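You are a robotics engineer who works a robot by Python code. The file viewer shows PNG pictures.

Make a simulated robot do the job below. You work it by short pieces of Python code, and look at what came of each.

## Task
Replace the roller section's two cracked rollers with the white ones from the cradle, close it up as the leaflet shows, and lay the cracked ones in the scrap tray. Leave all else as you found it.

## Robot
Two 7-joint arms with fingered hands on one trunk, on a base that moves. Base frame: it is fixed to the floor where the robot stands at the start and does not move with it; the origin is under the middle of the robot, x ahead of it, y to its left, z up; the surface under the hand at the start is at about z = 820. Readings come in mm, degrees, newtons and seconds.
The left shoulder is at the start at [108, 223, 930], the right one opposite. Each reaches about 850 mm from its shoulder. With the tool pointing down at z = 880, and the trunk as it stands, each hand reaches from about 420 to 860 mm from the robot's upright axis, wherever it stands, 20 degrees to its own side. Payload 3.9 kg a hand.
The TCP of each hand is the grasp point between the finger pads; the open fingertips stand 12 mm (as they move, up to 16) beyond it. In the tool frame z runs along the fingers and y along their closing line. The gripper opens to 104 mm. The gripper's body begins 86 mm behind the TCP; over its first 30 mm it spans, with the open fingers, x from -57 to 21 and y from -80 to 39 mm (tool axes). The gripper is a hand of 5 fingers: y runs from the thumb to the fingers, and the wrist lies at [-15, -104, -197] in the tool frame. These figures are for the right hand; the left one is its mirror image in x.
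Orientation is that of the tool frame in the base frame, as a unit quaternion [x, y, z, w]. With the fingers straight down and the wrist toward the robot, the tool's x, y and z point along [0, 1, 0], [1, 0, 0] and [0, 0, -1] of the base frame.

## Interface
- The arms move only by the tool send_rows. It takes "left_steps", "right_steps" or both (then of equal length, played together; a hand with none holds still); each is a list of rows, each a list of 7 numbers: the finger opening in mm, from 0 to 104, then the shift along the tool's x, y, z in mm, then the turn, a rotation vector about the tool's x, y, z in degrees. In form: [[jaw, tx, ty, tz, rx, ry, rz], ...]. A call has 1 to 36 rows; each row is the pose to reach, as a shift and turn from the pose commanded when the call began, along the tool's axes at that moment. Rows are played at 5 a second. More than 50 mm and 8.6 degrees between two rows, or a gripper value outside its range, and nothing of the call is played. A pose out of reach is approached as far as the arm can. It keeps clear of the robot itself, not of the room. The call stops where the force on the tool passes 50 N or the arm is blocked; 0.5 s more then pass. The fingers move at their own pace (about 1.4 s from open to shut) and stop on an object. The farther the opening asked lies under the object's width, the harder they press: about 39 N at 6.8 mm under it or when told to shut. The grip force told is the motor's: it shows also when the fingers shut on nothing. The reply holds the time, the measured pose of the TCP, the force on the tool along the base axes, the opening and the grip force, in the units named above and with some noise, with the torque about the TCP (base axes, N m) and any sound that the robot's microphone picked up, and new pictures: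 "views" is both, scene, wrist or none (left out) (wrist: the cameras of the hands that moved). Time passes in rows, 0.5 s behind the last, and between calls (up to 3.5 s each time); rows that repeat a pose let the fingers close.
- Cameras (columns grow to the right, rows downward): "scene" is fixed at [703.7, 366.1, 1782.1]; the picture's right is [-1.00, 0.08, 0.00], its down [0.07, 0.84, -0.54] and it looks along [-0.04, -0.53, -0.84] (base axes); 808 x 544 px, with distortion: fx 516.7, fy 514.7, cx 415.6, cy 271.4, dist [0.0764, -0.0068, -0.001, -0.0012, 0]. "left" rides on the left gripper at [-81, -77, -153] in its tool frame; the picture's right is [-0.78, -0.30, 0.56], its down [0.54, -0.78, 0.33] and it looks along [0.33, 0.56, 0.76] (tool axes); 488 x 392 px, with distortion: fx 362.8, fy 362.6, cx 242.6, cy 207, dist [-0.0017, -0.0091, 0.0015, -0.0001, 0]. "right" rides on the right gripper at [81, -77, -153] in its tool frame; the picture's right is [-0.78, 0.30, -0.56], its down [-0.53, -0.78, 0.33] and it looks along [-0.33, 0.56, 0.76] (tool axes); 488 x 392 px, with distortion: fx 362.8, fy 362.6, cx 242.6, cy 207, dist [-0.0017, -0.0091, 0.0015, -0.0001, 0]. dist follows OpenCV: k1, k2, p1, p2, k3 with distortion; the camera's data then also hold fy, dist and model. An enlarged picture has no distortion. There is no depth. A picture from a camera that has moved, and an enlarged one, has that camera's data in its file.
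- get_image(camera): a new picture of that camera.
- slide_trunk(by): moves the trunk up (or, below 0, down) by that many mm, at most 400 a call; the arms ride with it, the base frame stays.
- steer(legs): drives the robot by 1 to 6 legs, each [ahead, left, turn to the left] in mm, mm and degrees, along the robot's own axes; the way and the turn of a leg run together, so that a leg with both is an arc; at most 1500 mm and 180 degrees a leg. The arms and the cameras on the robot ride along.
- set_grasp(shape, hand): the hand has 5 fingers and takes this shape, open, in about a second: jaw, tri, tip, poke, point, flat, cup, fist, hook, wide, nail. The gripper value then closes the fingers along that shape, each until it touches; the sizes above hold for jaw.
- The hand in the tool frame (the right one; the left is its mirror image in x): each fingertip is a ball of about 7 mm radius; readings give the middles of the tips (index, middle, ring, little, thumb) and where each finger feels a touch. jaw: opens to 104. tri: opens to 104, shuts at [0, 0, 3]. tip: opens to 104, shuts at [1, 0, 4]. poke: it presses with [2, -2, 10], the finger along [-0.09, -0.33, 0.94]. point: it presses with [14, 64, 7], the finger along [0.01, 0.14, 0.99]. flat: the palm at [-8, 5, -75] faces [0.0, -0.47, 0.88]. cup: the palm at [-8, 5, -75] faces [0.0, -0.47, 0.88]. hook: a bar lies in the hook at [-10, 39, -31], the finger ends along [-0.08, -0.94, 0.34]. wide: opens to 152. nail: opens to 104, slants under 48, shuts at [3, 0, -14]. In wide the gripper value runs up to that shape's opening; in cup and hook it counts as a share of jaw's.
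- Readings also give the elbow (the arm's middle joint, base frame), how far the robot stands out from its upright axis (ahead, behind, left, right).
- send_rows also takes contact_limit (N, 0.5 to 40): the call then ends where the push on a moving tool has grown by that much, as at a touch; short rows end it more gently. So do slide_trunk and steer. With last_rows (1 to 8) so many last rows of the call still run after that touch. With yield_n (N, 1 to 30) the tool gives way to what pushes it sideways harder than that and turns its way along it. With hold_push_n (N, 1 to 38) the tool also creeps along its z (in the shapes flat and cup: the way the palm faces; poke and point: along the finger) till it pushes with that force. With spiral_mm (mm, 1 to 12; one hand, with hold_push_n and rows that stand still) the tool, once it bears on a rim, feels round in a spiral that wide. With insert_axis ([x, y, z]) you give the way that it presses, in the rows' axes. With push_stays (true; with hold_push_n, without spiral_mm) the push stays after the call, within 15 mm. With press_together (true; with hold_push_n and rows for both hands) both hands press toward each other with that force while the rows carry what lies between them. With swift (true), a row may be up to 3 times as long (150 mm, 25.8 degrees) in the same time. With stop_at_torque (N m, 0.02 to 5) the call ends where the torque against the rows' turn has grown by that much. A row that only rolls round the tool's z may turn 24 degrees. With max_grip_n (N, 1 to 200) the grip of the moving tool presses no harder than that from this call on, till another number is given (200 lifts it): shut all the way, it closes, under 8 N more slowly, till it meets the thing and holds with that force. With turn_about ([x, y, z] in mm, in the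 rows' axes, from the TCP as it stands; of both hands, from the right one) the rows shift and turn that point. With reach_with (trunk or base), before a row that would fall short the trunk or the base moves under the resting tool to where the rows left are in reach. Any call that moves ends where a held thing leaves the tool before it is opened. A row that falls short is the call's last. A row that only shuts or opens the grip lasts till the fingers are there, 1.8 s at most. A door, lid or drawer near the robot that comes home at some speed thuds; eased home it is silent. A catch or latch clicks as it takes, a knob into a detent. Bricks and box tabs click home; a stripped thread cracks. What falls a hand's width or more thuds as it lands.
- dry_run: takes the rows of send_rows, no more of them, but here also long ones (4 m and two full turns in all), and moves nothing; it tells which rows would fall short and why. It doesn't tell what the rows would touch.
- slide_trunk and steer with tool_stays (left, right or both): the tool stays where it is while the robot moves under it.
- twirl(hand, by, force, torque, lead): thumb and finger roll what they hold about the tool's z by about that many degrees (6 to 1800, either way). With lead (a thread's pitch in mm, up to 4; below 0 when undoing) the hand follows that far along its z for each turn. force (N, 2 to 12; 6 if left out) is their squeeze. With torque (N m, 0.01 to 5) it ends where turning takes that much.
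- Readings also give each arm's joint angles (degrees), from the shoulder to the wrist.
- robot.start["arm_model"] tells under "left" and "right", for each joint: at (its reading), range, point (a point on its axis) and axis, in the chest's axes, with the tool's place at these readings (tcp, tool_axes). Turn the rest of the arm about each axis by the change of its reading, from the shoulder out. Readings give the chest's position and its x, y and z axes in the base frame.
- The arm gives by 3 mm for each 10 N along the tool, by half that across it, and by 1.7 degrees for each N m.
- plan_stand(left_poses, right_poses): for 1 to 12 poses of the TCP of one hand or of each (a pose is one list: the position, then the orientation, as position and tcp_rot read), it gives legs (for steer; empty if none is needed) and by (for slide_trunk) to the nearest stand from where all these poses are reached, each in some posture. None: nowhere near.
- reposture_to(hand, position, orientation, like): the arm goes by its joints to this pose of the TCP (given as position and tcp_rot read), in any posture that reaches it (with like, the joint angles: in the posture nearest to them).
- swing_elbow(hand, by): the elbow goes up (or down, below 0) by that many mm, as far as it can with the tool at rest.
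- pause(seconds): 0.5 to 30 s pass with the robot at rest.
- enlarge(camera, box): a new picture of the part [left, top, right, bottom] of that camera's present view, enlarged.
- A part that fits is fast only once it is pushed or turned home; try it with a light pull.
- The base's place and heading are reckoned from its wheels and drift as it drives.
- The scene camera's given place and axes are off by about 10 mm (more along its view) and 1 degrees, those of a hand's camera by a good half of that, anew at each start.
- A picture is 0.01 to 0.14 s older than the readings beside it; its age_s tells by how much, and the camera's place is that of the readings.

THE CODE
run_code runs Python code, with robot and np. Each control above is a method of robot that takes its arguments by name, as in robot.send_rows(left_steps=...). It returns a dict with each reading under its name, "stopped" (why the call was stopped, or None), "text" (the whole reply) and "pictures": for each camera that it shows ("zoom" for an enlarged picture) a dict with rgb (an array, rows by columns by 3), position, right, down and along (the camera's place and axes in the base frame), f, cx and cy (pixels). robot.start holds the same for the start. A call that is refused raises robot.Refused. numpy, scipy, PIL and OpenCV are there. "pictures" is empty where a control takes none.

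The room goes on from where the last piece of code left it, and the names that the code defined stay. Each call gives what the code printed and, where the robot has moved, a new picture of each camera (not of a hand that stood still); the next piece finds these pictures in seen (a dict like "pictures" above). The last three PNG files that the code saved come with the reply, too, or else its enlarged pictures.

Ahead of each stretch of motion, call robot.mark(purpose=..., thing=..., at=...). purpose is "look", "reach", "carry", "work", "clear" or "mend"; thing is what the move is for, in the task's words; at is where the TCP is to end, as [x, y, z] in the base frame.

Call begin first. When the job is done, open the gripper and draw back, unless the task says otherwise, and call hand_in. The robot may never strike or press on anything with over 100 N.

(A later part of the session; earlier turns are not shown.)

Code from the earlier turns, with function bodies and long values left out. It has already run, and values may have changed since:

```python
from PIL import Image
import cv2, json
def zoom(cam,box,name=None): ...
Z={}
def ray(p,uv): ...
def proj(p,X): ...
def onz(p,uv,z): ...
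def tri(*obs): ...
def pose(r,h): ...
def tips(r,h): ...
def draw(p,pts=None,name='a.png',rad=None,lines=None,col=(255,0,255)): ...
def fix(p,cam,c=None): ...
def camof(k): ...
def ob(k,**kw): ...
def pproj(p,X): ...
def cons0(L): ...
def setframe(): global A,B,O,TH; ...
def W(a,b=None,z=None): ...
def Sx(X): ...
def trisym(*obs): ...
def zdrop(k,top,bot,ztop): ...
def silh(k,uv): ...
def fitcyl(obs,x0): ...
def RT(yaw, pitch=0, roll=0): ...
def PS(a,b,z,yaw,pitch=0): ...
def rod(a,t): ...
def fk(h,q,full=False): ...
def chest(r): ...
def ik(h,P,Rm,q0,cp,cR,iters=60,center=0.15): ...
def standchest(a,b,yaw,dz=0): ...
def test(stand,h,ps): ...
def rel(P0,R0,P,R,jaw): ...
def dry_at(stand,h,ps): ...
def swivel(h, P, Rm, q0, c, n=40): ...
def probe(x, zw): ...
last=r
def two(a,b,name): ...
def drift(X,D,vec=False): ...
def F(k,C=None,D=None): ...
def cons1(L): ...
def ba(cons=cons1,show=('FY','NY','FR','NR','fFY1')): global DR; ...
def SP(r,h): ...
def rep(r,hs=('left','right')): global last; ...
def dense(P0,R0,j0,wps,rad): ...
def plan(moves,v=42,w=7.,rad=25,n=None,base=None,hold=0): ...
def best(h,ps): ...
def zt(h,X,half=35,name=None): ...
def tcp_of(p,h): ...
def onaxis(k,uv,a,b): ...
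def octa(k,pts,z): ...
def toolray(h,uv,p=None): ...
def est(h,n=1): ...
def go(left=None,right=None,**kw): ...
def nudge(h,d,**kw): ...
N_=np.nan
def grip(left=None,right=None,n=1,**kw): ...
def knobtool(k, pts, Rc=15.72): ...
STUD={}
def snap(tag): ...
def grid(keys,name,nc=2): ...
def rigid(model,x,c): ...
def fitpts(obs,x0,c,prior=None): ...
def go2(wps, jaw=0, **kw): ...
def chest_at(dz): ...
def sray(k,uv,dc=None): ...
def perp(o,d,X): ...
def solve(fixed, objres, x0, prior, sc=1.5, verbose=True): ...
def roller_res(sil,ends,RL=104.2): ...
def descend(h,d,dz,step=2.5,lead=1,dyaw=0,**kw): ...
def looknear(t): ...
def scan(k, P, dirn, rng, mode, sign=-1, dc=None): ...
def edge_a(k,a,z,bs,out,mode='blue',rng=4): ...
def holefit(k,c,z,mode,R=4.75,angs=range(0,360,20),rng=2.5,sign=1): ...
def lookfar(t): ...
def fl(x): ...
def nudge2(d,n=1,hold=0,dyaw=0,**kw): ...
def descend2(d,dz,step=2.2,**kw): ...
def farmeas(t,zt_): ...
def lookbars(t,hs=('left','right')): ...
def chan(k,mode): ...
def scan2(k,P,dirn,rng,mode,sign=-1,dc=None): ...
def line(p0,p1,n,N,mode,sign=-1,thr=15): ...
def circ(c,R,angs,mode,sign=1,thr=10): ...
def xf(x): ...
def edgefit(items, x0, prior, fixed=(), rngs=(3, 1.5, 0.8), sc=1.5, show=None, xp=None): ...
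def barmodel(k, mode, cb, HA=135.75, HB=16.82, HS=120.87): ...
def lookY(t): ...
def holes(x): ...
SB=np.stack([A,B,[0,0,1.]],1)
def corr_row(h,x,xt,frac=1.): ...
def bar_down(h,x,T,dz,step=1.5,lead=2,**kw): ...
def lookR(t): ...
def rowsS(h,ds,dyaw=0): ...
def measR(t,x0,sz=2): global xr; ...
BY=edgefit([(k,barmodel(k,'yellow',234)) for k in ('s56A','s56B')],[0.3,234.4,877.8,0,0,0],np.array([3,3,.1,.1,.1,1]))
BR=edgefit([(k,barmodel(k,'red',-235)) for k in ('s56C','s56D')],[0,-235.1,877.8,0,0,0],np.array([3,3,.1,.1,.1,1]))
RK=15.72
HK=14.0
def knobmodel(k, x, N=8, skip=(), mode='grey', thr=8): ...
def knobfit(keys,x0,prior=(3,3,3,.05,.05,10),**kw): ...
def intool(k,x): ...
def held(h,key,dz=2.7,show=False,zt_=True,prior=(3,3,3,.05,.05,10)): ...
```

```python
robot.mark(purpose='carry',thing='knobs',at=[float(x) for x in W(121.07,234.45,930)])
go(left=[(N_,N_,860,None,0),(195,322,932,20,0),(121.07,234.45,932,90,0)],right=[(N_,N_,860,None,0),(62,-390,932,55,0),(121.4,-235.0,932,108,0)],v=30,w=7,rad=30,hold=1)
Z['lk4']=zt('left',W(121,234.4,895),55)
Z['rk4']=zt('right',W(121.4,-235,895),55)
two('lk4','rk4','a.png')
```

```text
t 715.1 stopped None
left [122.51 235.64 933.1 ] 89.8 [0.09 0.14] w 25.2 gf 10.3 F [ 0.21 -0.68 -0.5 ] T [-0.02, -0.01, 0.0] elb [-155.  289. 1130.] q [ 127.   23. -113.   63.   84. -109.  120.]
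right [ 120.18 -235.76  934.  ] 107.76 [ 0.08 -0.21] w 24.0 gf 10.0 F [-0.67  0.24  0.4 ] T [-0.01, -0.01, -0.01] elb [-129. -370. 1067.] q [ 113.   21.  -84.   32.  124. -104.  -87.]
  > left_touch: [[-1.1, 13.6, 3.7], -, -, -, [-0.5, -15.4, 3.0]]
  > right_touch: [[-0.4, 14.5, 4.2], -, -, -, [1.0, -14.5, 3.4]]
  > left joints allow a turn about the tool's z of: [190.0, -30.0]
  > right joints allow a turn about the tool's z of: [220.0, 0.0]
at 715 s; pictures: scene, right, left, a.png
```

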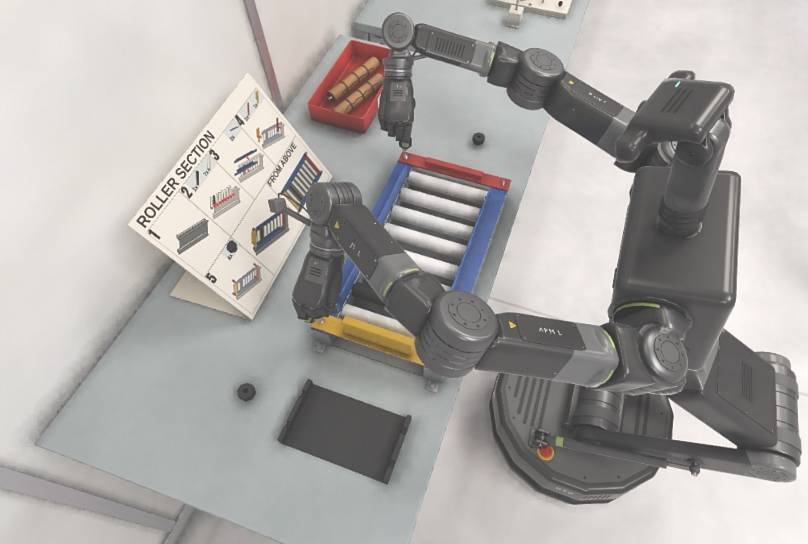

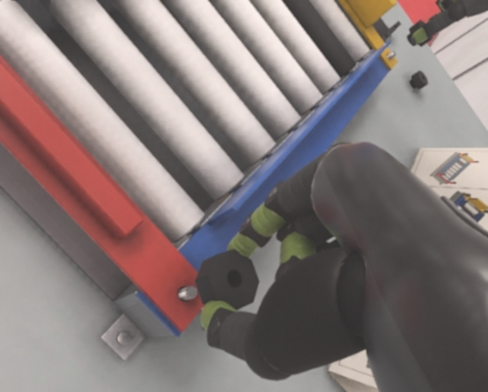

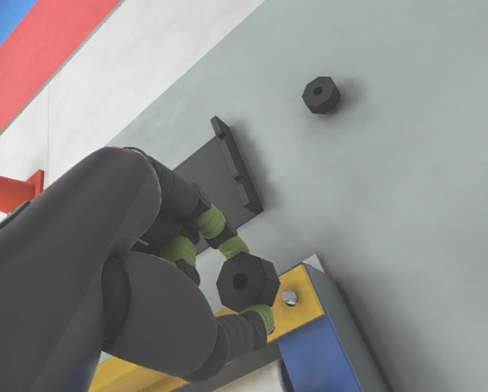

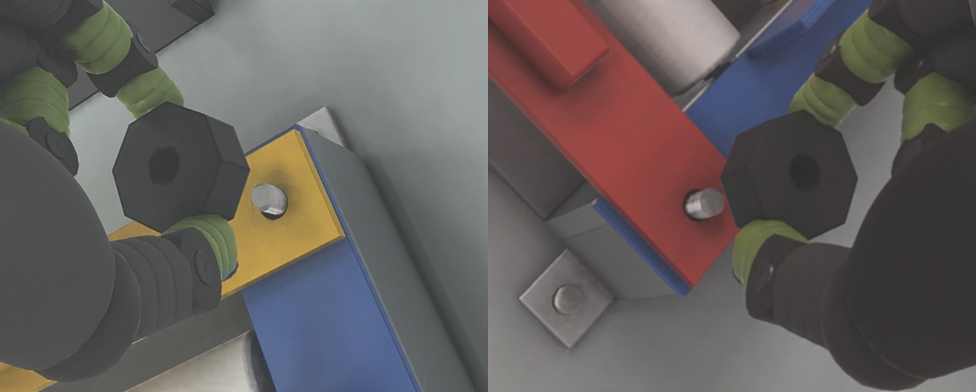

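```python
Z['lk5']=zt('left',W(121.07,234.45,886.4),15)
Z['rk5']=zt('right',W(121.41,-235.01,886.4),15)
Z['rk5s']=zt('right',W(121.07,234.45,905),40)
Z['sk5']=zt('scene',W(121.41,-235.01,905),45)
two('lk5','rk5','a.png');Image.fromarray(Z['rk5s']['rgb']).save('b.png');Image.fromarray(Z['sk5']['rgb']).save('c.png')
xl=held('left','lk6');xr=held('right','rk6')
print(est('left')[0],Sx(est('left')[0]),Sx(est('right')[0]))
for k,s in (('lk5','FY'),('rk5','FR')): print(k,proj(F(k),W(*STUD[s][:2],886.4)),Sx(tcp_of(Z[k],camof(k))[0]))
```

```text
pose [123.02 234.65 937.57  -0.     0.    89.78] sd [0.43 0.46 0.57 0.05 0.05 1.09] cam [-0.    0.   -0.   -0.01  0.    0.    0.    0.  ] n 57 med 0.032 bad 1
lk6 (array([-0.96, -1.54, -6.08]), array([-0.14, -0.02]), array([122.08, 236.2 , 931.48])) yaw diff -0.04517663147952078
pose [ 120.35 -236.61  935.89   -0.      0.    108.25] sd [0.45 0.45 0.65 0.05 0.05 1.19] cam [-0.    0.    0.    0.   -0.    0.   -0.    0.02] n 57 med 0.07 bad 1
rk6 (array([ 0.43, -2.36, -2.72]), array([-0.02, -0.27]), array([ 120.04, -234.25,  933.17])) yaw diff 0.3655133396944308
[843.34 -99.02 932.19] [121.89 235.43 932.19] [ 120.54 -235.    933.06]
lk5 [245.92 193.79] [122.08 236.2  931.48]
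rk5 [245.41 197.19] [ 120.04 -234.25  933.17]
at 715 s; pictures: a.png, b.png, c.png
```

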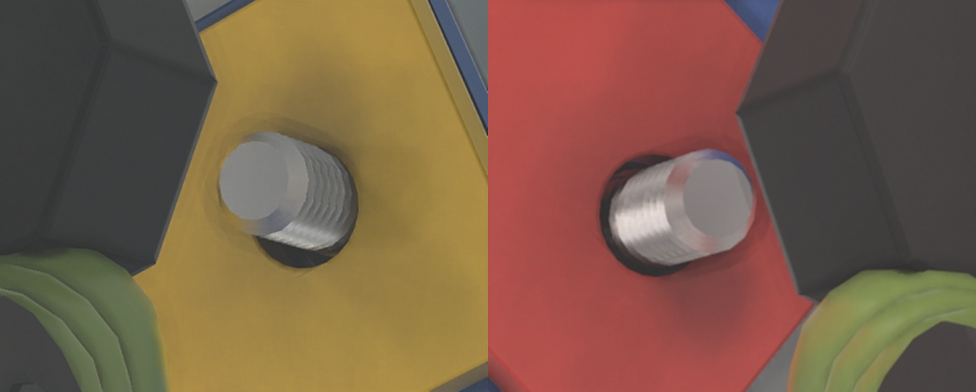

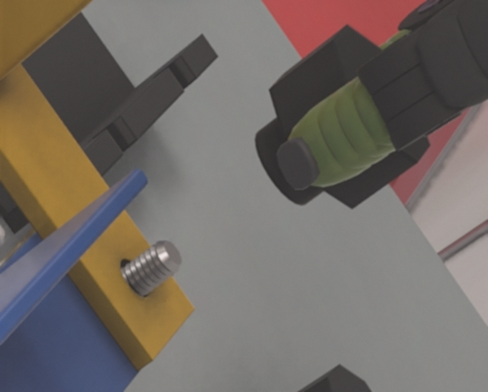

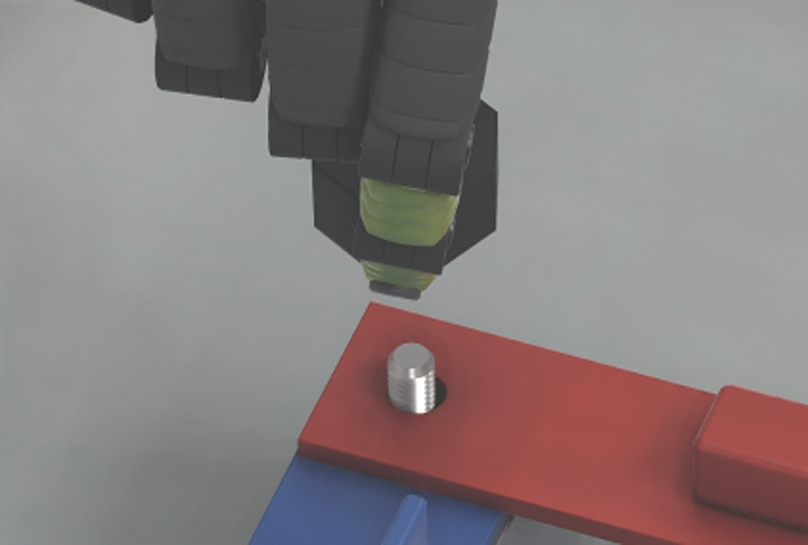

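```python
def along_ray(k,X,z):
    o=Sx(F(k)['position']);X=np.array(X[:3]);return o+(X-o)*(z-o[2])/(X[2]-o[2])
def studoff(h,kk,x,ks,uv,dzk):
    # knob (fit x in picture kk) against the stud's top (uv in ks); dzk: knob top above the TCP
    zt_=Sx(est(h)[0])[2];zp=Sx(tcp_of(Z[kk],h)[0])[2]
    for sh in (0,x[2]-(zp+dzk)):
        K=along_ray(kk,x,zp+dzk+sh);S=Sx(onz(F(ks),uv,886.4+(zp-zt_)+sh))
        print(h,'knob',K,'stud',S,'move',(S-K)[:2])
studoff('left','lk6',xl,'lk5',(254,181),2.7)
studoff('right','rk6',xr,'rk5',(229,201),2.5)
# side views
def overlay(k,x,name,stud=None):
    Rm,t=xf(x);im=Z[k]['rgb'].copy();s=2;im=cv2.resize(im,None,fx=s,fy=s,interpolation=cv2.INTER_CUBIC)
    def pl(P,col):
        uv=proj(F(k),np.array([W(*p) for p in P]));uv=(uv+.5)*s-.5
        cv2.polylines(im,[np.round(uv*16).astype(np.int32)],True,col,1,cv2.LINE_AA,4)
    th=np.arange(8)*np.pi/4+np.pi/8;tc=np.linspace(0,2*np.pi,40)
    for z in (0,-HK): pl([Rm@np.array([RK*np.cos(u),RK*np.sin(u),z])+t for u in th],(0,255,255))
    pl([Rm@np.array([9*np.cos(u),9*np.sin(u),-22.5])+t for u in tc],(255,0,255))
    if stud is not None: pl([[stud[0]+3*np.cos(u),stud[1]+3*np.sin(u),886.4] for u in tc],(0,255,0))
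    Image.fromarray(im).save(name)
overlay('rk5s',[121.5,235.5,935,0,0,90],'a.png',STUD['FY'])
overlay('sk5',[120.4,-236,935.7,0,0,108],'b.png',STUD['FR'])
```

```text
left knob [121.18 236.29 934.18] stud [121.8  235.28 885.69] move [ 0.62 -1.01]
left knob [123.02 234.65 937.57] stud [123.2  234.05 889.08] move [ 0.18 -0.6 ]
right knob [ 120.43 -236.48  935.67] stud [ 120.57 -236.26  886.51] move [0.14 0.22]
right knob [ 120.35 -236.61  935.89] stud [ 120.51 -236.36  886.74] move [0.16 0.25]
at 715 s; pictures: a.png, b.png
```

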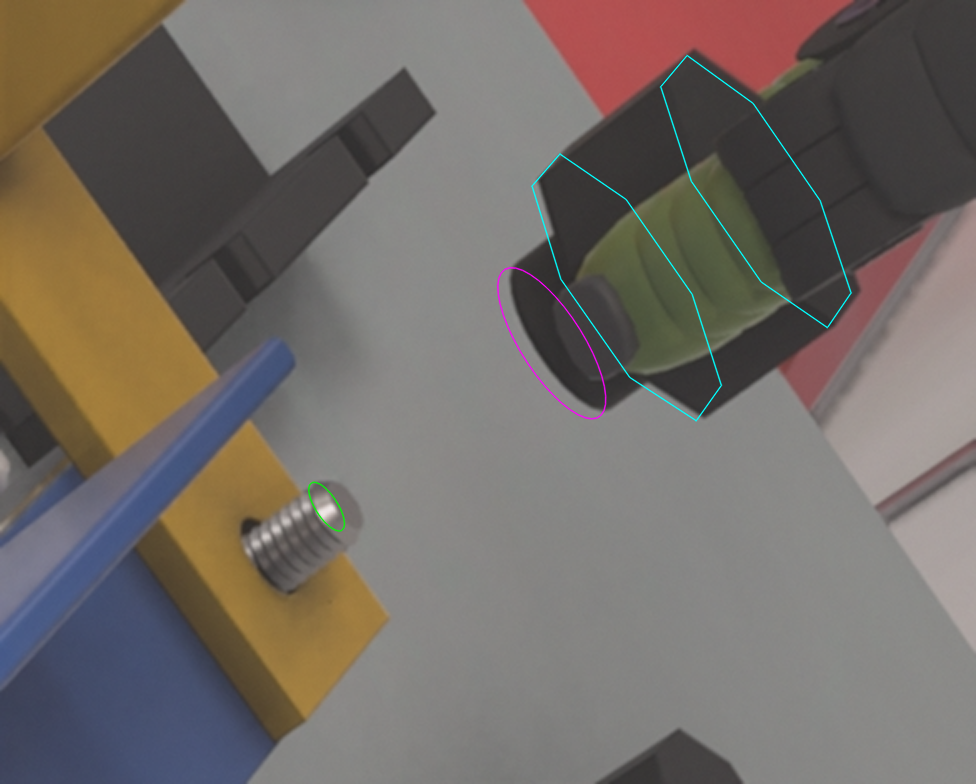

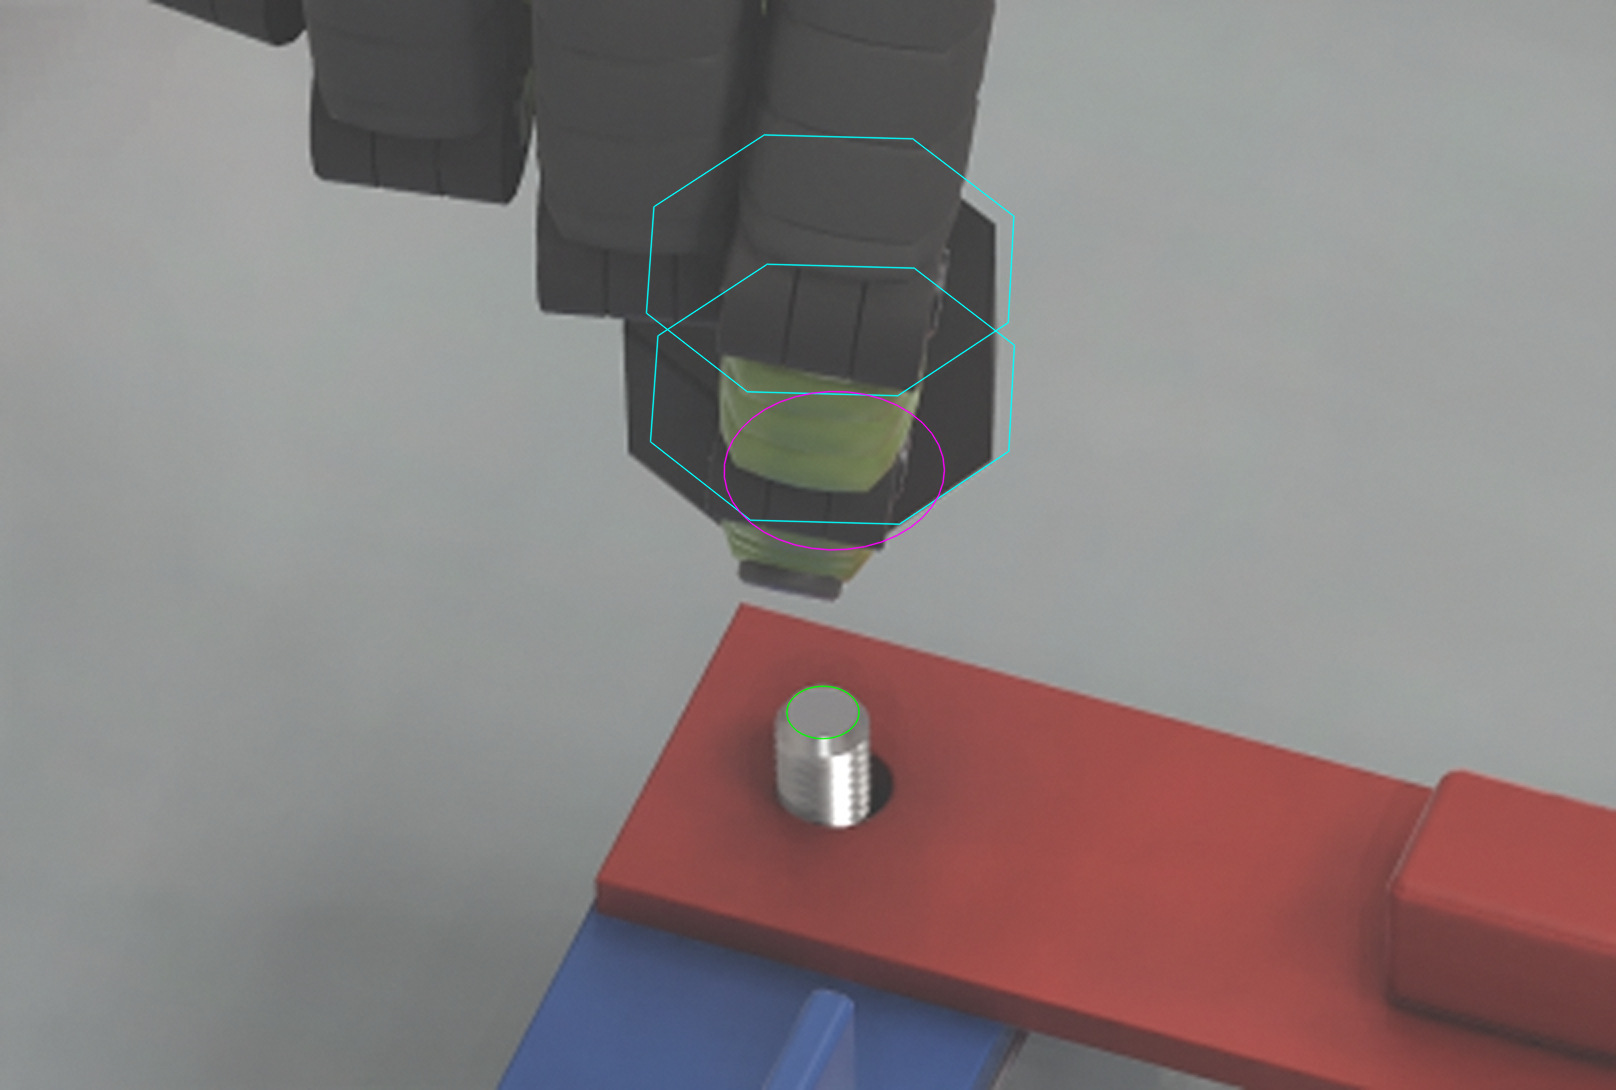

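```python
robot.mark(purpose='carry',thing='knobs',at=[float(x) for x in W(121.07,234.45,903)])
zs=[-3,-8,-14,-19,-22,-23,-23]
L=rowsS('left',[(0,-0.4,z) for z in zs]);Rr=rowsS('right',[(-0.3,0.3,z) for z in zs])
rep(robot.send_rows(left_steps=L,right_steps=Rr))
Z['lk7']=zt('left',W(121.07,234.45,886.4),36)
Z['rk7']=zt('right',W(121.41,-235.01,886.4),36)
Z['rk7s']=zt('right',W(121.07,234.45,895),28)
Z['sk7']=zt('scene',W(121.41,-235.01,895),40)
two('lk7','rk7','c.png')
overlay('rk7s',[121.07,234.45,911.5,0,0,90],'a.png',STUD['FY'])
overlay('sk7',[121.41,-235.01,912,0,0,108],'b.png',STUD['FR'])
```

```text
t 717.1 stopped None
left [122.72 232.86 909.6 ] 89.8 [0.09 0.14] w 25.2 gf 10.4 F [0.24 0.67 0.  ] T [-0.02, -0.02, 0.02] elb [-153.  295. 1116.] q [ 125.   24. -113.   65.   83. -108.  122.]
right [ 121.13 -235.2   909.  ] 107.76 [-0.02 -0.26] w 22.7 gf 9.9 F [-0.35  0.28  0.3 ] T [0.02, -0.01, 0.01] elb [-126. -377. 1052.] q [ 110.   23.  -83.   36.  123. -102.  -87.]
  > left_touch: [[-1.9, 14.1, 4.0], -, -, -, [0.2, -14.7, 3.4]]
  > right_touch: [[0.2, 14.6, 4.1], -, -, -, [0.6, -15.3, 3.2]]
  > left joints allow a turn about the tool's z of: [190.0, -40.0]
  > right joints allow a turn about the tool's z of: [230.0, -10.0]
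at 717 s; pictures: scene, right, left, c.png, a.png, b.png
```

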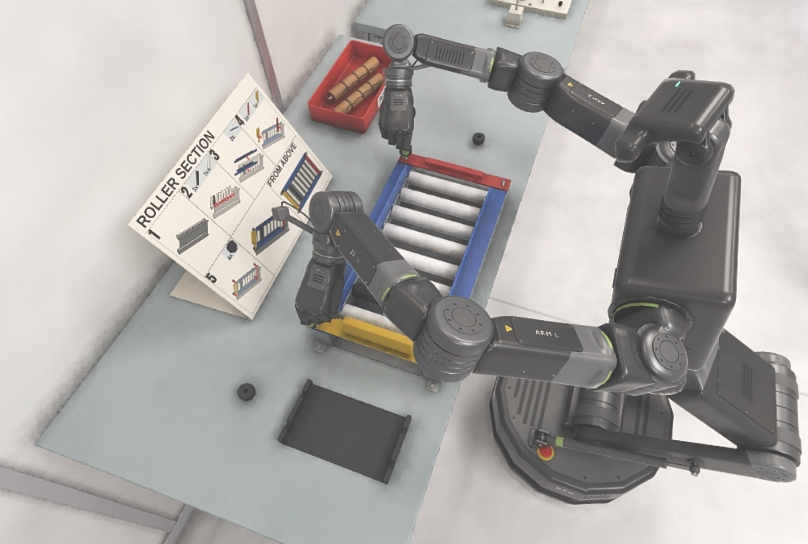

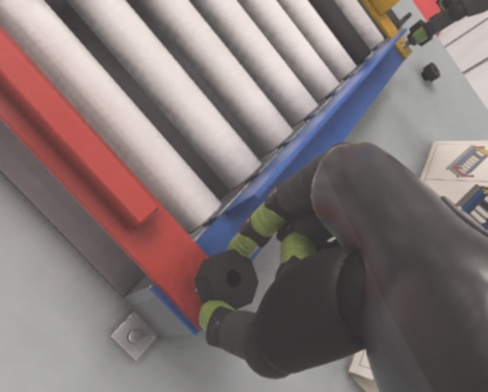

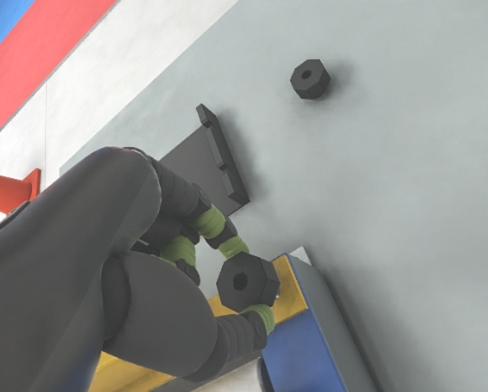

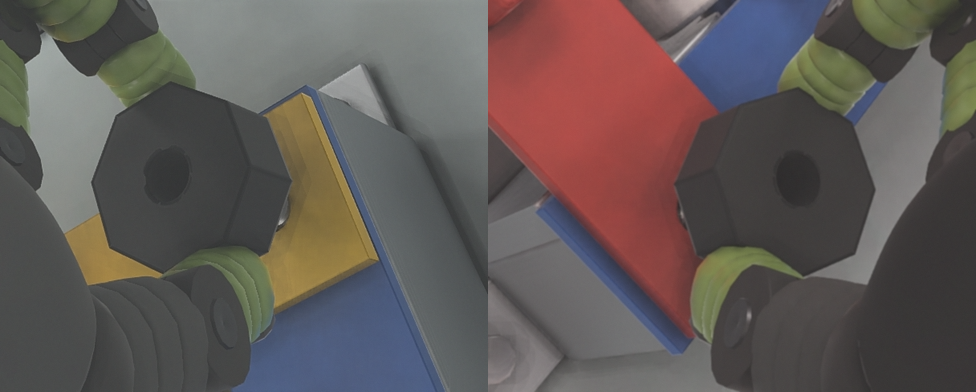

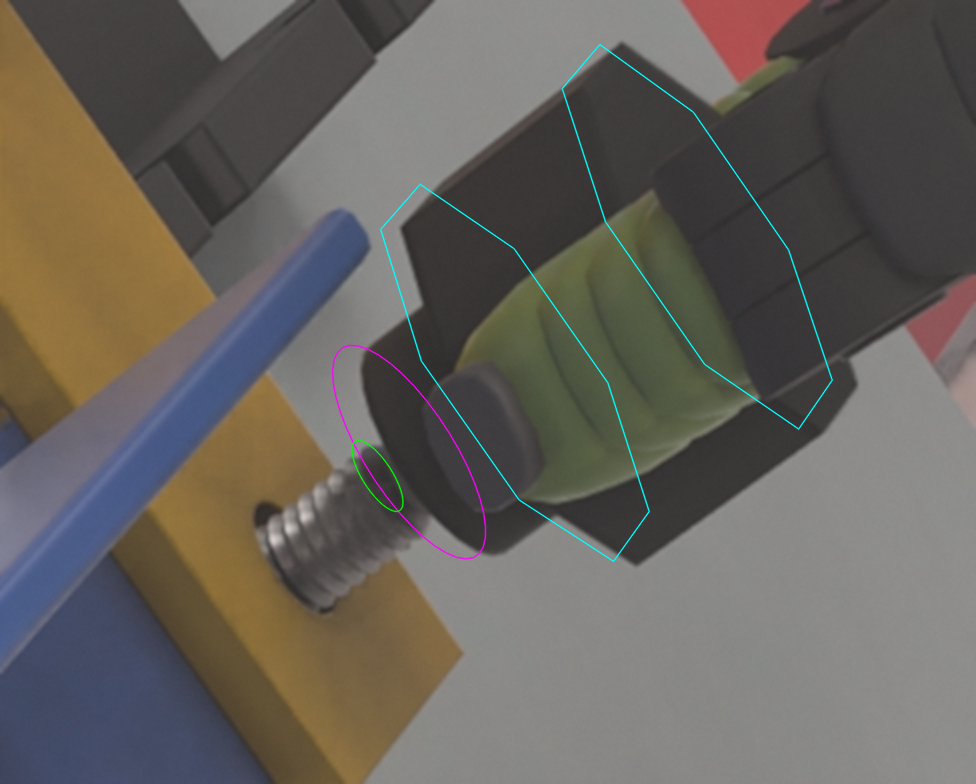

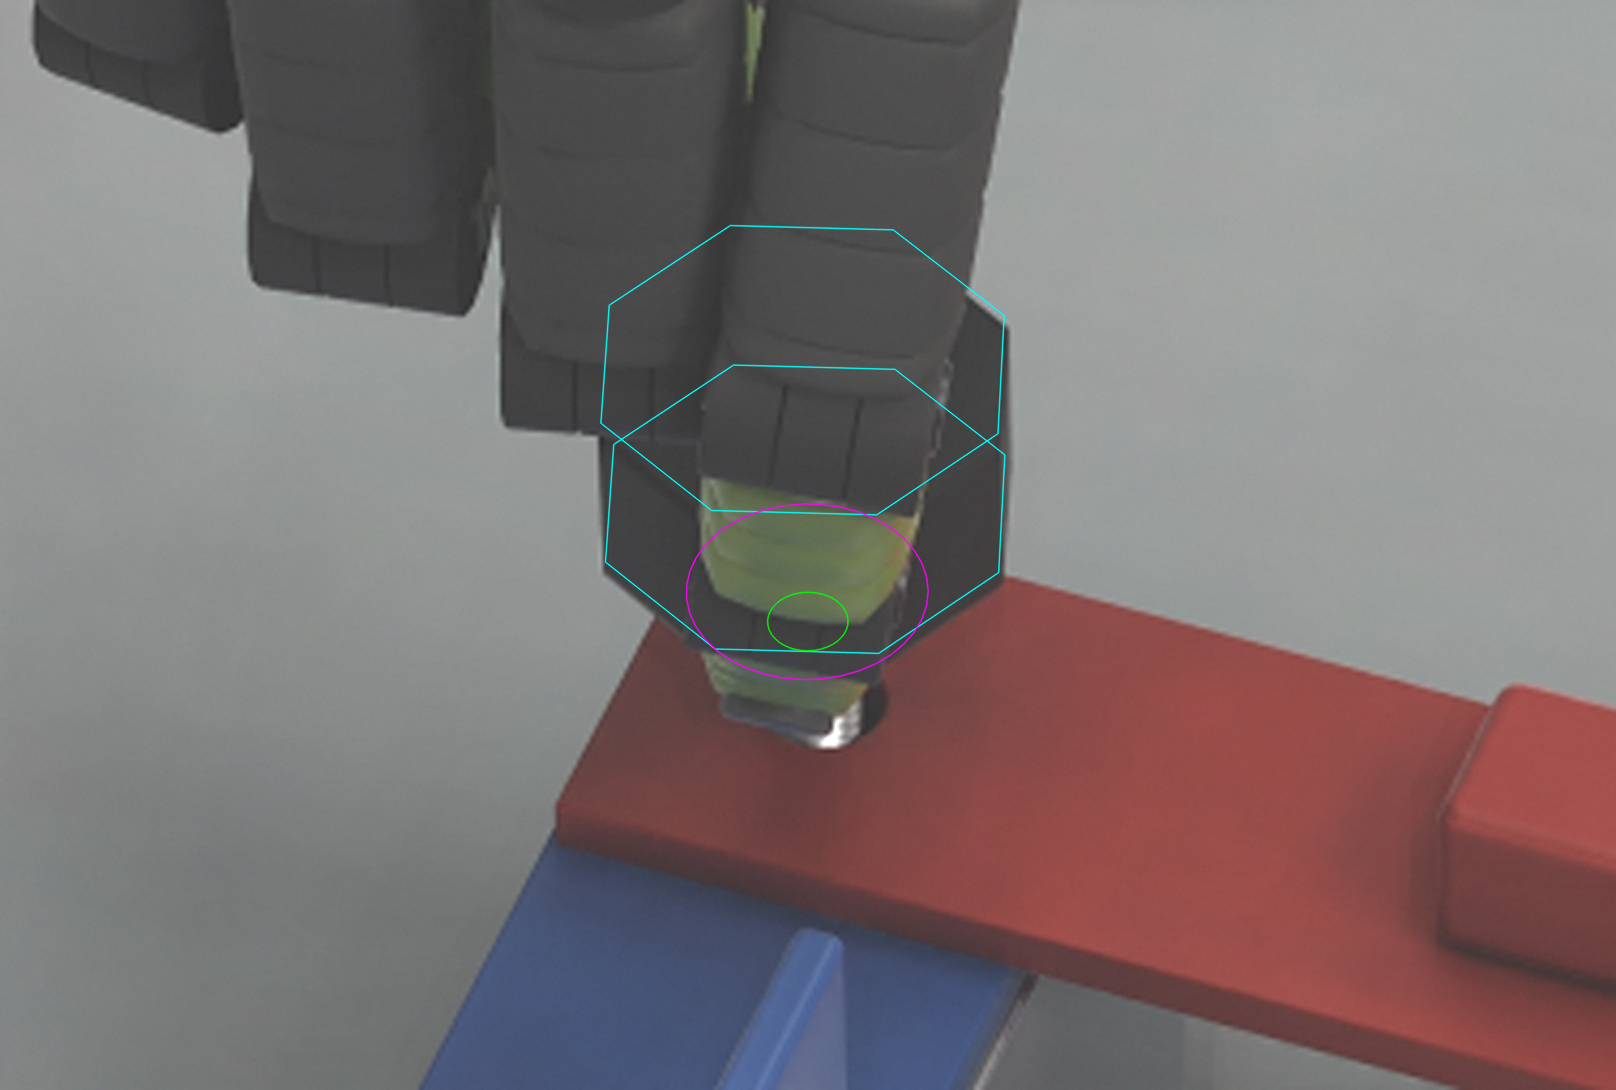

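```python
def rel(h,k,stud,zk,show=True):
    # knob against the seated bar in one picture; zk: the knob top's true height
    Bp=np.array(BY if stud[1]=='Y' else BR,float);mode='yellow' if stud[1]=='Y' else 'red'
    Rm,t=xf(Bp);s0=Rm.T@(np.array([*STUD[stud][:2],877.8])-t)
    S=[(P-s0,)+tuple(r) for P,*r in barmodel(k,mode,Bp[1]) if abs(P[0]-s0[0])<60 and np.hypot(*(P-s0)[:2])>6]
    P,R=tcp_of(Z[k],h);y=R.apply([0,1,0]);yaw=np.degrees(np.arctan2(y@B,y@A))
    x0=np.concatenate([Sx(P)+[0,0,4],[0,0,yaw]])
    xk=edgefit([(k,knobmodel(k,x0,skip=(0,4),thr=5))],x0,np.array([3,3,3,.05,.05,10.]),sc=.01,rngs=(3,1.2,.8))
    # leave out samples near the knob's outline and the fingers
    o=Sx(F(k)['position']);St=np.array([*STUD[stud][:2],877.8]);keep=[]
    for s in S:
        X=Rm@s[0]+St;ok=True
        for z in (xk[2],xk[2]-7,xk[2]-14):
            Y=o+(X-o)*(z-o[2])/(X[2]-o[2]);d=Y[:2]-xk[:2]
            if np.hypot(*d)<18.5 or np.hypot(*(d+21*np.array([np.cos(np.radians(yaw)),np.sin(np.radians(yaw))])))<11: ok=False
        if ok: keep.append(s)
    xb=edgefit([(k,keep)],np.concatenate([St,Bp[3:]]),np.array([3,3,2,.05,.05,.3]),sc=.01,rngs=(3,1.2,.8),show=[k] if show else None)
    K=along_ray(k,xk,xb[2]+zk-877.8);print(h,'knob top over plate by size',xk[2]-xb[2],'move',(xb[:2]-K[:2]),'move by size',xb[:2]-xk[:2],'sight',(xk[:2]-o[:2])/np.hypot(*(xk[:2]-o[:2])))
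rel('left','lk7','FY',911.2);shutil=__import__('shutil');shutil.copy('fit.png','a.png')
rel('right','rk7','FR',911.3)
```

```text
pose [122.1  233.01 914.18  -0.     0.    90.1 ] sd [0.46 0.49 0.62 0.05 0.05 1.18] cam [-0.    0.   -0.   -0.01  0.    0.    0.    0.  ] n 56 med 0.061 bad 1
pose [121.64 234.18 877.87  -0.01  -0.02  -0.32] sd [0.75 1.07 1.84 0.05 0.05 0.28] cam [-0.    0.   -0.    0.02  0.    0.    0.    0.  ] n 10 med 0.009 bad 1
left knob top over plate by size 36.30854780604261 move [ 1.12 -0.23] move by size [-0.46  1.17] sight [-0.75  0.66]
pose [ 120.92 -237.21  912.06   -0.      0.    107.1 ] sd [0.45 0.47 0.65 0.05 0.05 1.21] cam [-0.   -0.    0.   -0.   -0.    0.    0.    0.02] n 56 med 0.087 bad 1
pose [ 121.4  -237.05  878.76   -0.03   -0.     -0.17] sd [3.   0.63 1.4  0.05 0.05 0.29] cam [ 0.   -0.   -0.   -0.    0.    0.   -0.    0.04] n 11 med 0.082 bad 0
right knob top over plate by size 33.30270683799802 move [0.55 0.28] move by size [0.48 0.16] sight [0.5  0.87]
at 717 s; pictures: a.png, fit.png
```

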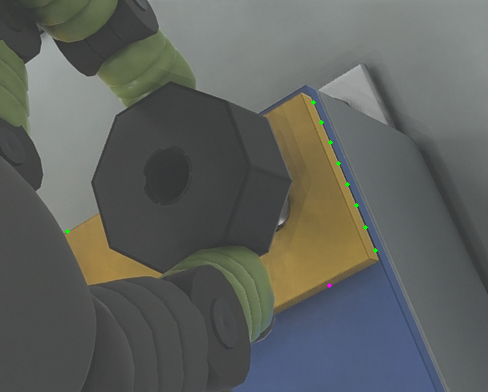

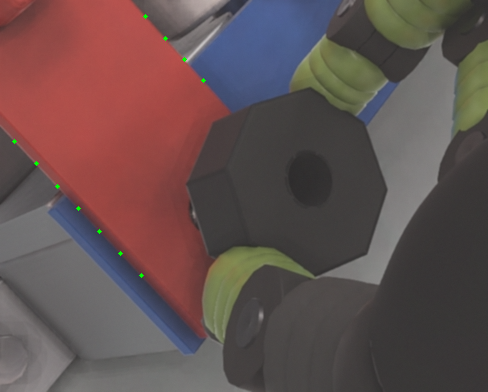

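```python
def rel(h,k,stud,zk,show=None,HA=135.75,HB=16.82):
    Bp=np.array(BY if stud[1]=='Y' else BR,float);mode='yellow' if stud[1]=='Y' else 'red'
    Rm,t=xf(Bp);St=np.array([*STUD[stud][:2],877.8]);s0=Rm.T@(St-t);o=Sx(F(k)['position']);ol=Rm.T@(o-t);sa=np.sign(s0[0]);S=[]
    for sb in (1,-1): S+=line((sa*70,sb*HB,-4 if ol[1]*sb>HB else 0),(sa*(HA+2),sb*HB,-4 if ol[1]*sb>HB else 0),(0,sb,0),50,mode)
    z=-4 if ol[0]*sa>HA else 0;S+=line((sa*HA,-HB,z),(sa*HA,HB,z),(sa,0,0),24,mode)
    S=[(P-s0,)+tuple(r) for P,*r in S]
    P,R=tcp_of(Z[k],h);y=R.apply([0,1,0]);yaw=np.degrees(np.arctan2(y@B,y@A))
    x0=np.concatenate([Sx(P)+[0,0,4],[0,0,yaw]])
    xk=edgefit([(k,knobmodel(k,x0,skip=(0,4),thr=5))],x0,np.array([3,3,3,.05,.05,10.]),sc=.01,rngs=(3,1.2,.8))
    keep=[]
    for s in S:
        X=Rm@s[0]+St;ok=True
        for z in (xk[2],xk[2]-7,xk[2]-14):
            Y=o+(X-o)*(z-o[2])/(X[2]-o[2])
            if np.hypot(*(Y[:2]-xk[:2]))<16.5: ok=False
        if ok: keep.append(s)
    xb=edgefit([(k,keep)],np.concatenate([St,Bp[3:]]),np.array([3,3,2,.05,.05,.3]),sc=.01,rngs=(3,1.5,.8),show=[k] if show else None)
    if show: shutil.copy('fit.png',show)
    K=along_ray(k,xk,xb[2]+zk-877.8);print(h,'knob top over plate by size',xk[2]-xb[2],'move',(xb[:2]-K[:2]),'move by size',xb[:2]-xk[:2],'sight',(xk[:2]-o[:2])/np.hypot(*(xk[:2]-o[:2])))
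    return xb[:2]-K[:2]
rel('left','lk7','FY',911.2,'a.png');rel('right','rk7','FR',911.3,'b.png')
for uv,z in (((301,94),877.8),((366,261),877.8),((378,261),873.8),((312,97),873.8)): print(Sx(onz(F('lk7'),uv,z)))
Rm,t=xf(np.array(BY));print(Rm@[135.75,16.82,0]+t,Rm@[135.75,-16.82,0]+t)
```

```text
pose [122.1  233.01 914.18  -0.     0.    90.1 ] sd [0.46 0.49 0.62 0.05 0.05 1.18] cam [-0.    0.   -0.   -0.01  0.    0.    0.    0.  ] n 56 med 0.061 bad 1
pose [122.47 232.84 880.31  -0.01  -0.02  -0.38] sd [0.44 0.41 0.85 0.05 0.05 0.23] cam [-0.    0.   -0.    0.06  0.    0.    0.    0.  ] n 55 med 0.03 bad 0
left knob top over plate by size 33.86959397433634 move [ 0.63 -0.39] move by size [ 0.37 -0.16] sight [-0.75  0.66]
pose [ 120.92 -237.21  912.06   -0.      0.    107.1 ] sd [0.45 0.47 0.65 0.05 0.05 1.21] cam [-0.   -0.    0.   -0.   -0.    0.    0.    0.02] n 56 med 0.087 bad 1
pose [ 121.4  -237.42  879.63   -0.03   -0.     -0.27] sd [3.   0.34 0.63 0.05 0.05 0.22] cam [-0.    0.   -0.    0.    0.    0.   -0.    0.11] n 63 med 0.022 bad 0
right knob top over plate by size 32.43286569188092 move [0.84 0.41] move by size [ 0.48 -0.22] sight [0.5  0.87]
[135.91 250.19 877.8 ]
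[134.93 216.06 877.8 ]
[135.56 216.26 873.8 ]
[136.31 250.34 873.8 ]
[135.52 250.79 877.86] [135.34 217.15 877.87]
at 717 s; pictures: a.png, fit.png, b.png
```

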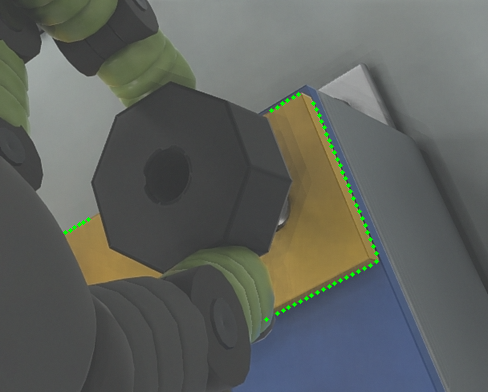

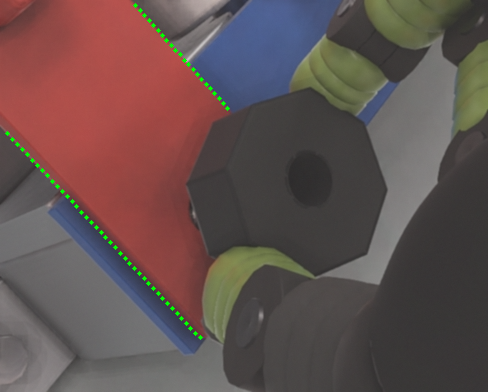

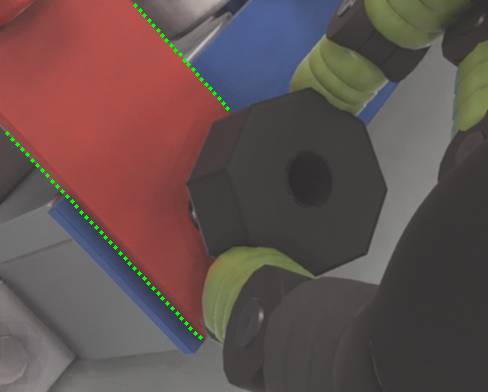

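```python
robot.mark(purpose='carry',thing='knobs',at=[float(x) for x in W(121.07,234.45,902.5)])
zs=[-1,-2,-3,-4,-5,-6,-7,-8]
L=rowsS('left',[(0.2,-0.1,z) for z in zs]);Rr=rowsS('right',[(0.1,0.1,z) for z in zs])
rep(robot.send_rows(left_steps=L,right_steps=Rr,contact_limit=2.5))
Z['rk8s']=zt('right',W(121.07,234.45,895),28)
Z['sk8']=zt('scene',W(121.41,-235.01,895),40)
overlay('rk8s',[121.07,234.45,905.4,0,0,90],'a.png',STUD['FY'])
overlay('sk8',[121.41,-235.01,905.4,0,0,108],'b.png',STUD['FR'])
```

```text
t 719.2 stopped stopped in row 8 (right hand): the force on the tool changed by as much as was asked; the commanded pose now lies on the row's line, as far along as the tool got
left [122.07 233.99 902.  ] 89.8 [0.09 0.14] w 25.3 gf 9.7 F [ 1.6  1.3 -1.2] T [0.01, 0.02, -0.02] elb [-153.  295. 1116.] q [ 126.   24. -115.   66.   84. -107.  123.]
right [ 121.62 -233.42  903.6 ] 107.76 [-0.02 -0.26] w 22.5 gf 9.7 F [ 0.19  0.31 -1.4 ] T [0.01, 0.01, 0.04] elb [-131. -381. 1048.] q [ 110.   23.  -83.   37.  123. -101.  -86.]
  > left_touch: [[-0.7, 14.4, 4.5], -, -, -, [-0.6, -14.6, 3.3]]
  > right_touch: [[0.8, 13.8, 4.1], -, -, -, [0.3, -14.2, 2.5]]
  > left joints allow a turn about the tool's z of: [190.0, -40.0]
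  > right joints allow a turn about the tool's z of: [230.0, -10.0]
  > stopped in row 8 (right hand): the force on the tool changed by as much as was asked; the commanded pose now lies on the row's line, as far along as the tool got
at 719 s; pictures: scene, right, left, a.png, b.png
```

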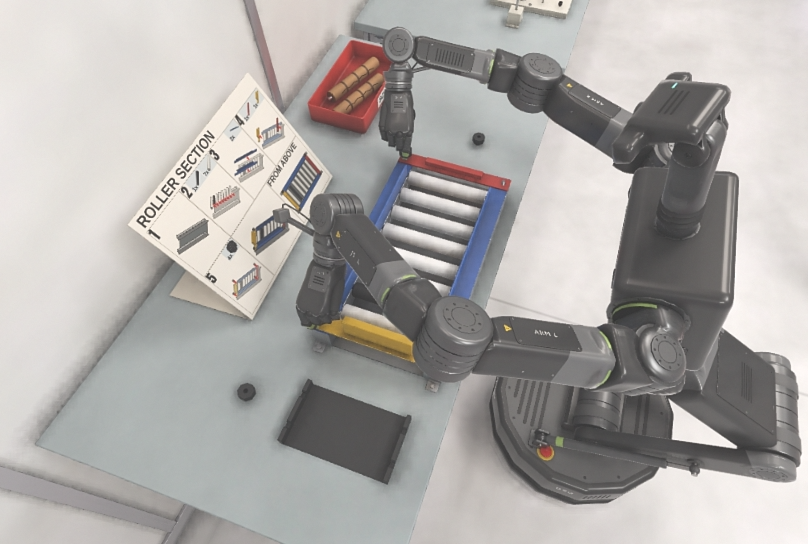

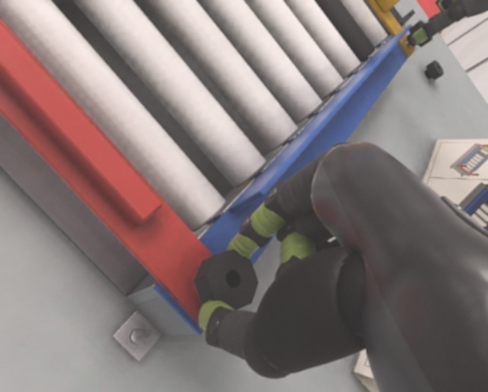

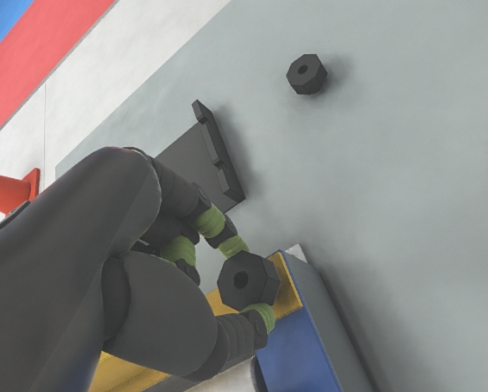

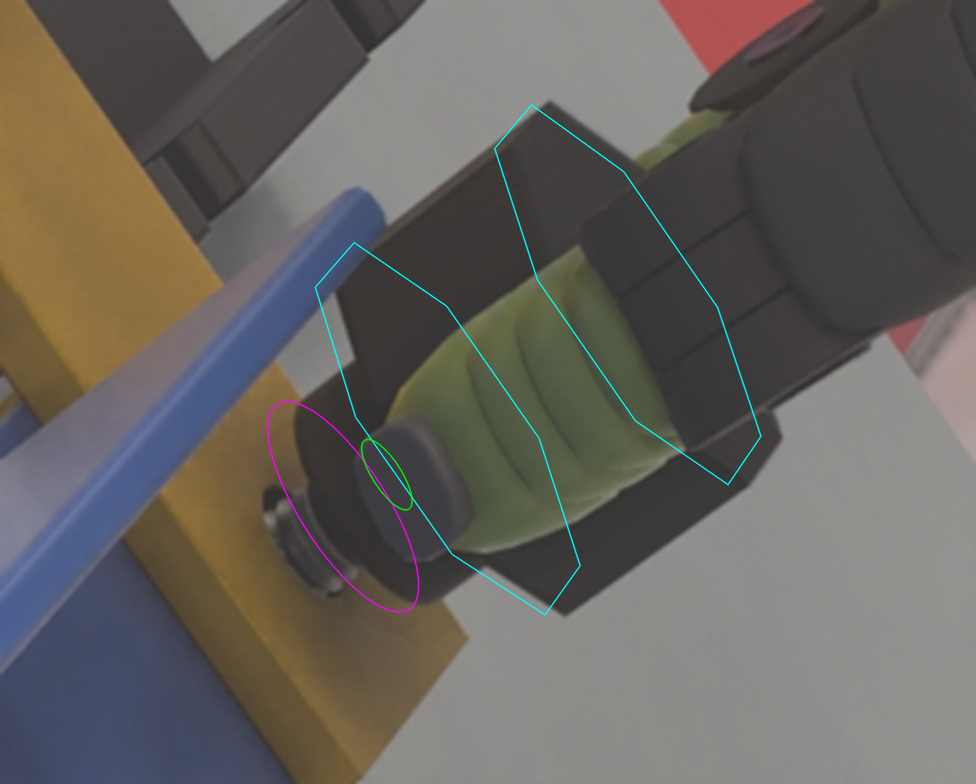

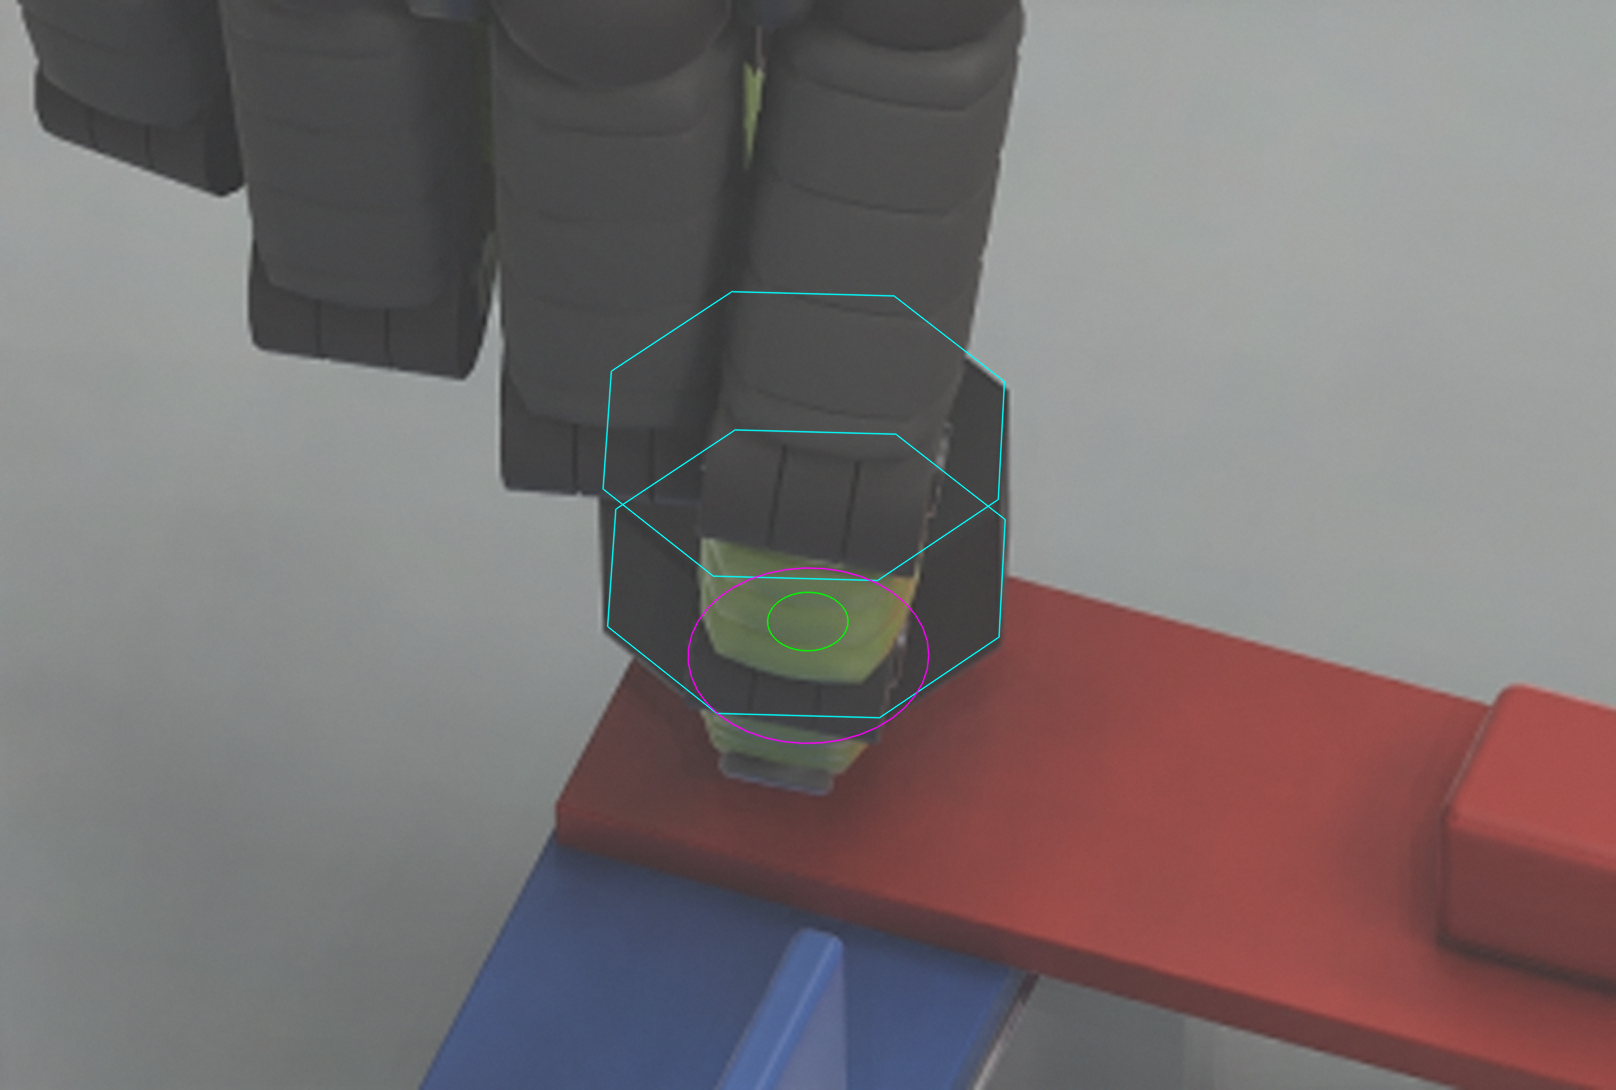

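```python
robot.mark(purpose='work',thing='knob (far, yellow bar)',at=[float(x) for x in W(121.07,234.45,898)])
r=rep(robot.twirl(hand='left',by=720,force=10,torque=0.25,lead=1.25))
print(r['text'][-700:])
Z['rk9s']=zt('right',W(121.07,234.45,895),28)
overlay('rk9s',[121.07,234.45,902.9,0,0,90],'a.png',STUD['FY'])
```

```text
t 757.2 stopped None
left [121.77 234.4  900.6 ] 89.8 [0.09 0.14] w 36.6 gf 0.0 F [-0.02 -0.67 -0.5 ] T [0.0, 0.05, 0.04] elb [-155.  293. 1117.] q [ 125.   24. -114.   66.   84. -107.  123.]
right [ 121.17 -233.63  903.4 ] 107.76 [-0.02 -0.26] w 24.0 gf 9.0 F [-0.79  0.51 -1.8 ] T [-0.01, -0.02, -0.04] elb [-131. -381. 1048.] q [ 110.   23.  -83.   37.  123. -101.  -86.]
  > right_touch: [[0.4, 14.6, 4.6], -, -, -, [0.5, -15.6, 3.2]]
  > fingers rolled: 721.0
  > strokes: 19
0.8, -1.8]
right_wrist_torque: [-0.01, -0.02, -0.04]
right_grip_width: 24.0
right_grasp_force: 9.0
right_shape: tip
right_fingertips: [[0.0, 18.9, 4.4], [-9.8, -2.6, -58.3], [-24.8, -3.9, -65.3], [-36.5, -4.9, -70.3], [0.2, -20.8, 3.4]]
right_touch: [[0.4, 14.6, 4.6], -, -, -, [0.5, -15.6, 3.2]]
right_joint angles: [110.1, 23.4, -82.6, 36.9, 123.1, -101.2, -86.5]
right_elbow: [352.5, -548.8, 1047.7]
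trunk travel left (down, up): [-140.0, 252.0]
robot x, y, heading: [147.9, -85.1, -25.3]
stands out: [730.0, 435.0, 418.0, 397.0]
chest position: [185.3, -102.3, 1015.7]
chest axes: [[0.8824, -0.4104, -0.2302], [0.4217, 0.9067, 0.0001], [0.2087, -0.0972, 0.9731]]
fingers rolled: 721.0
strokes: 19
at 757 s; pictures: scene, left, a.png
```

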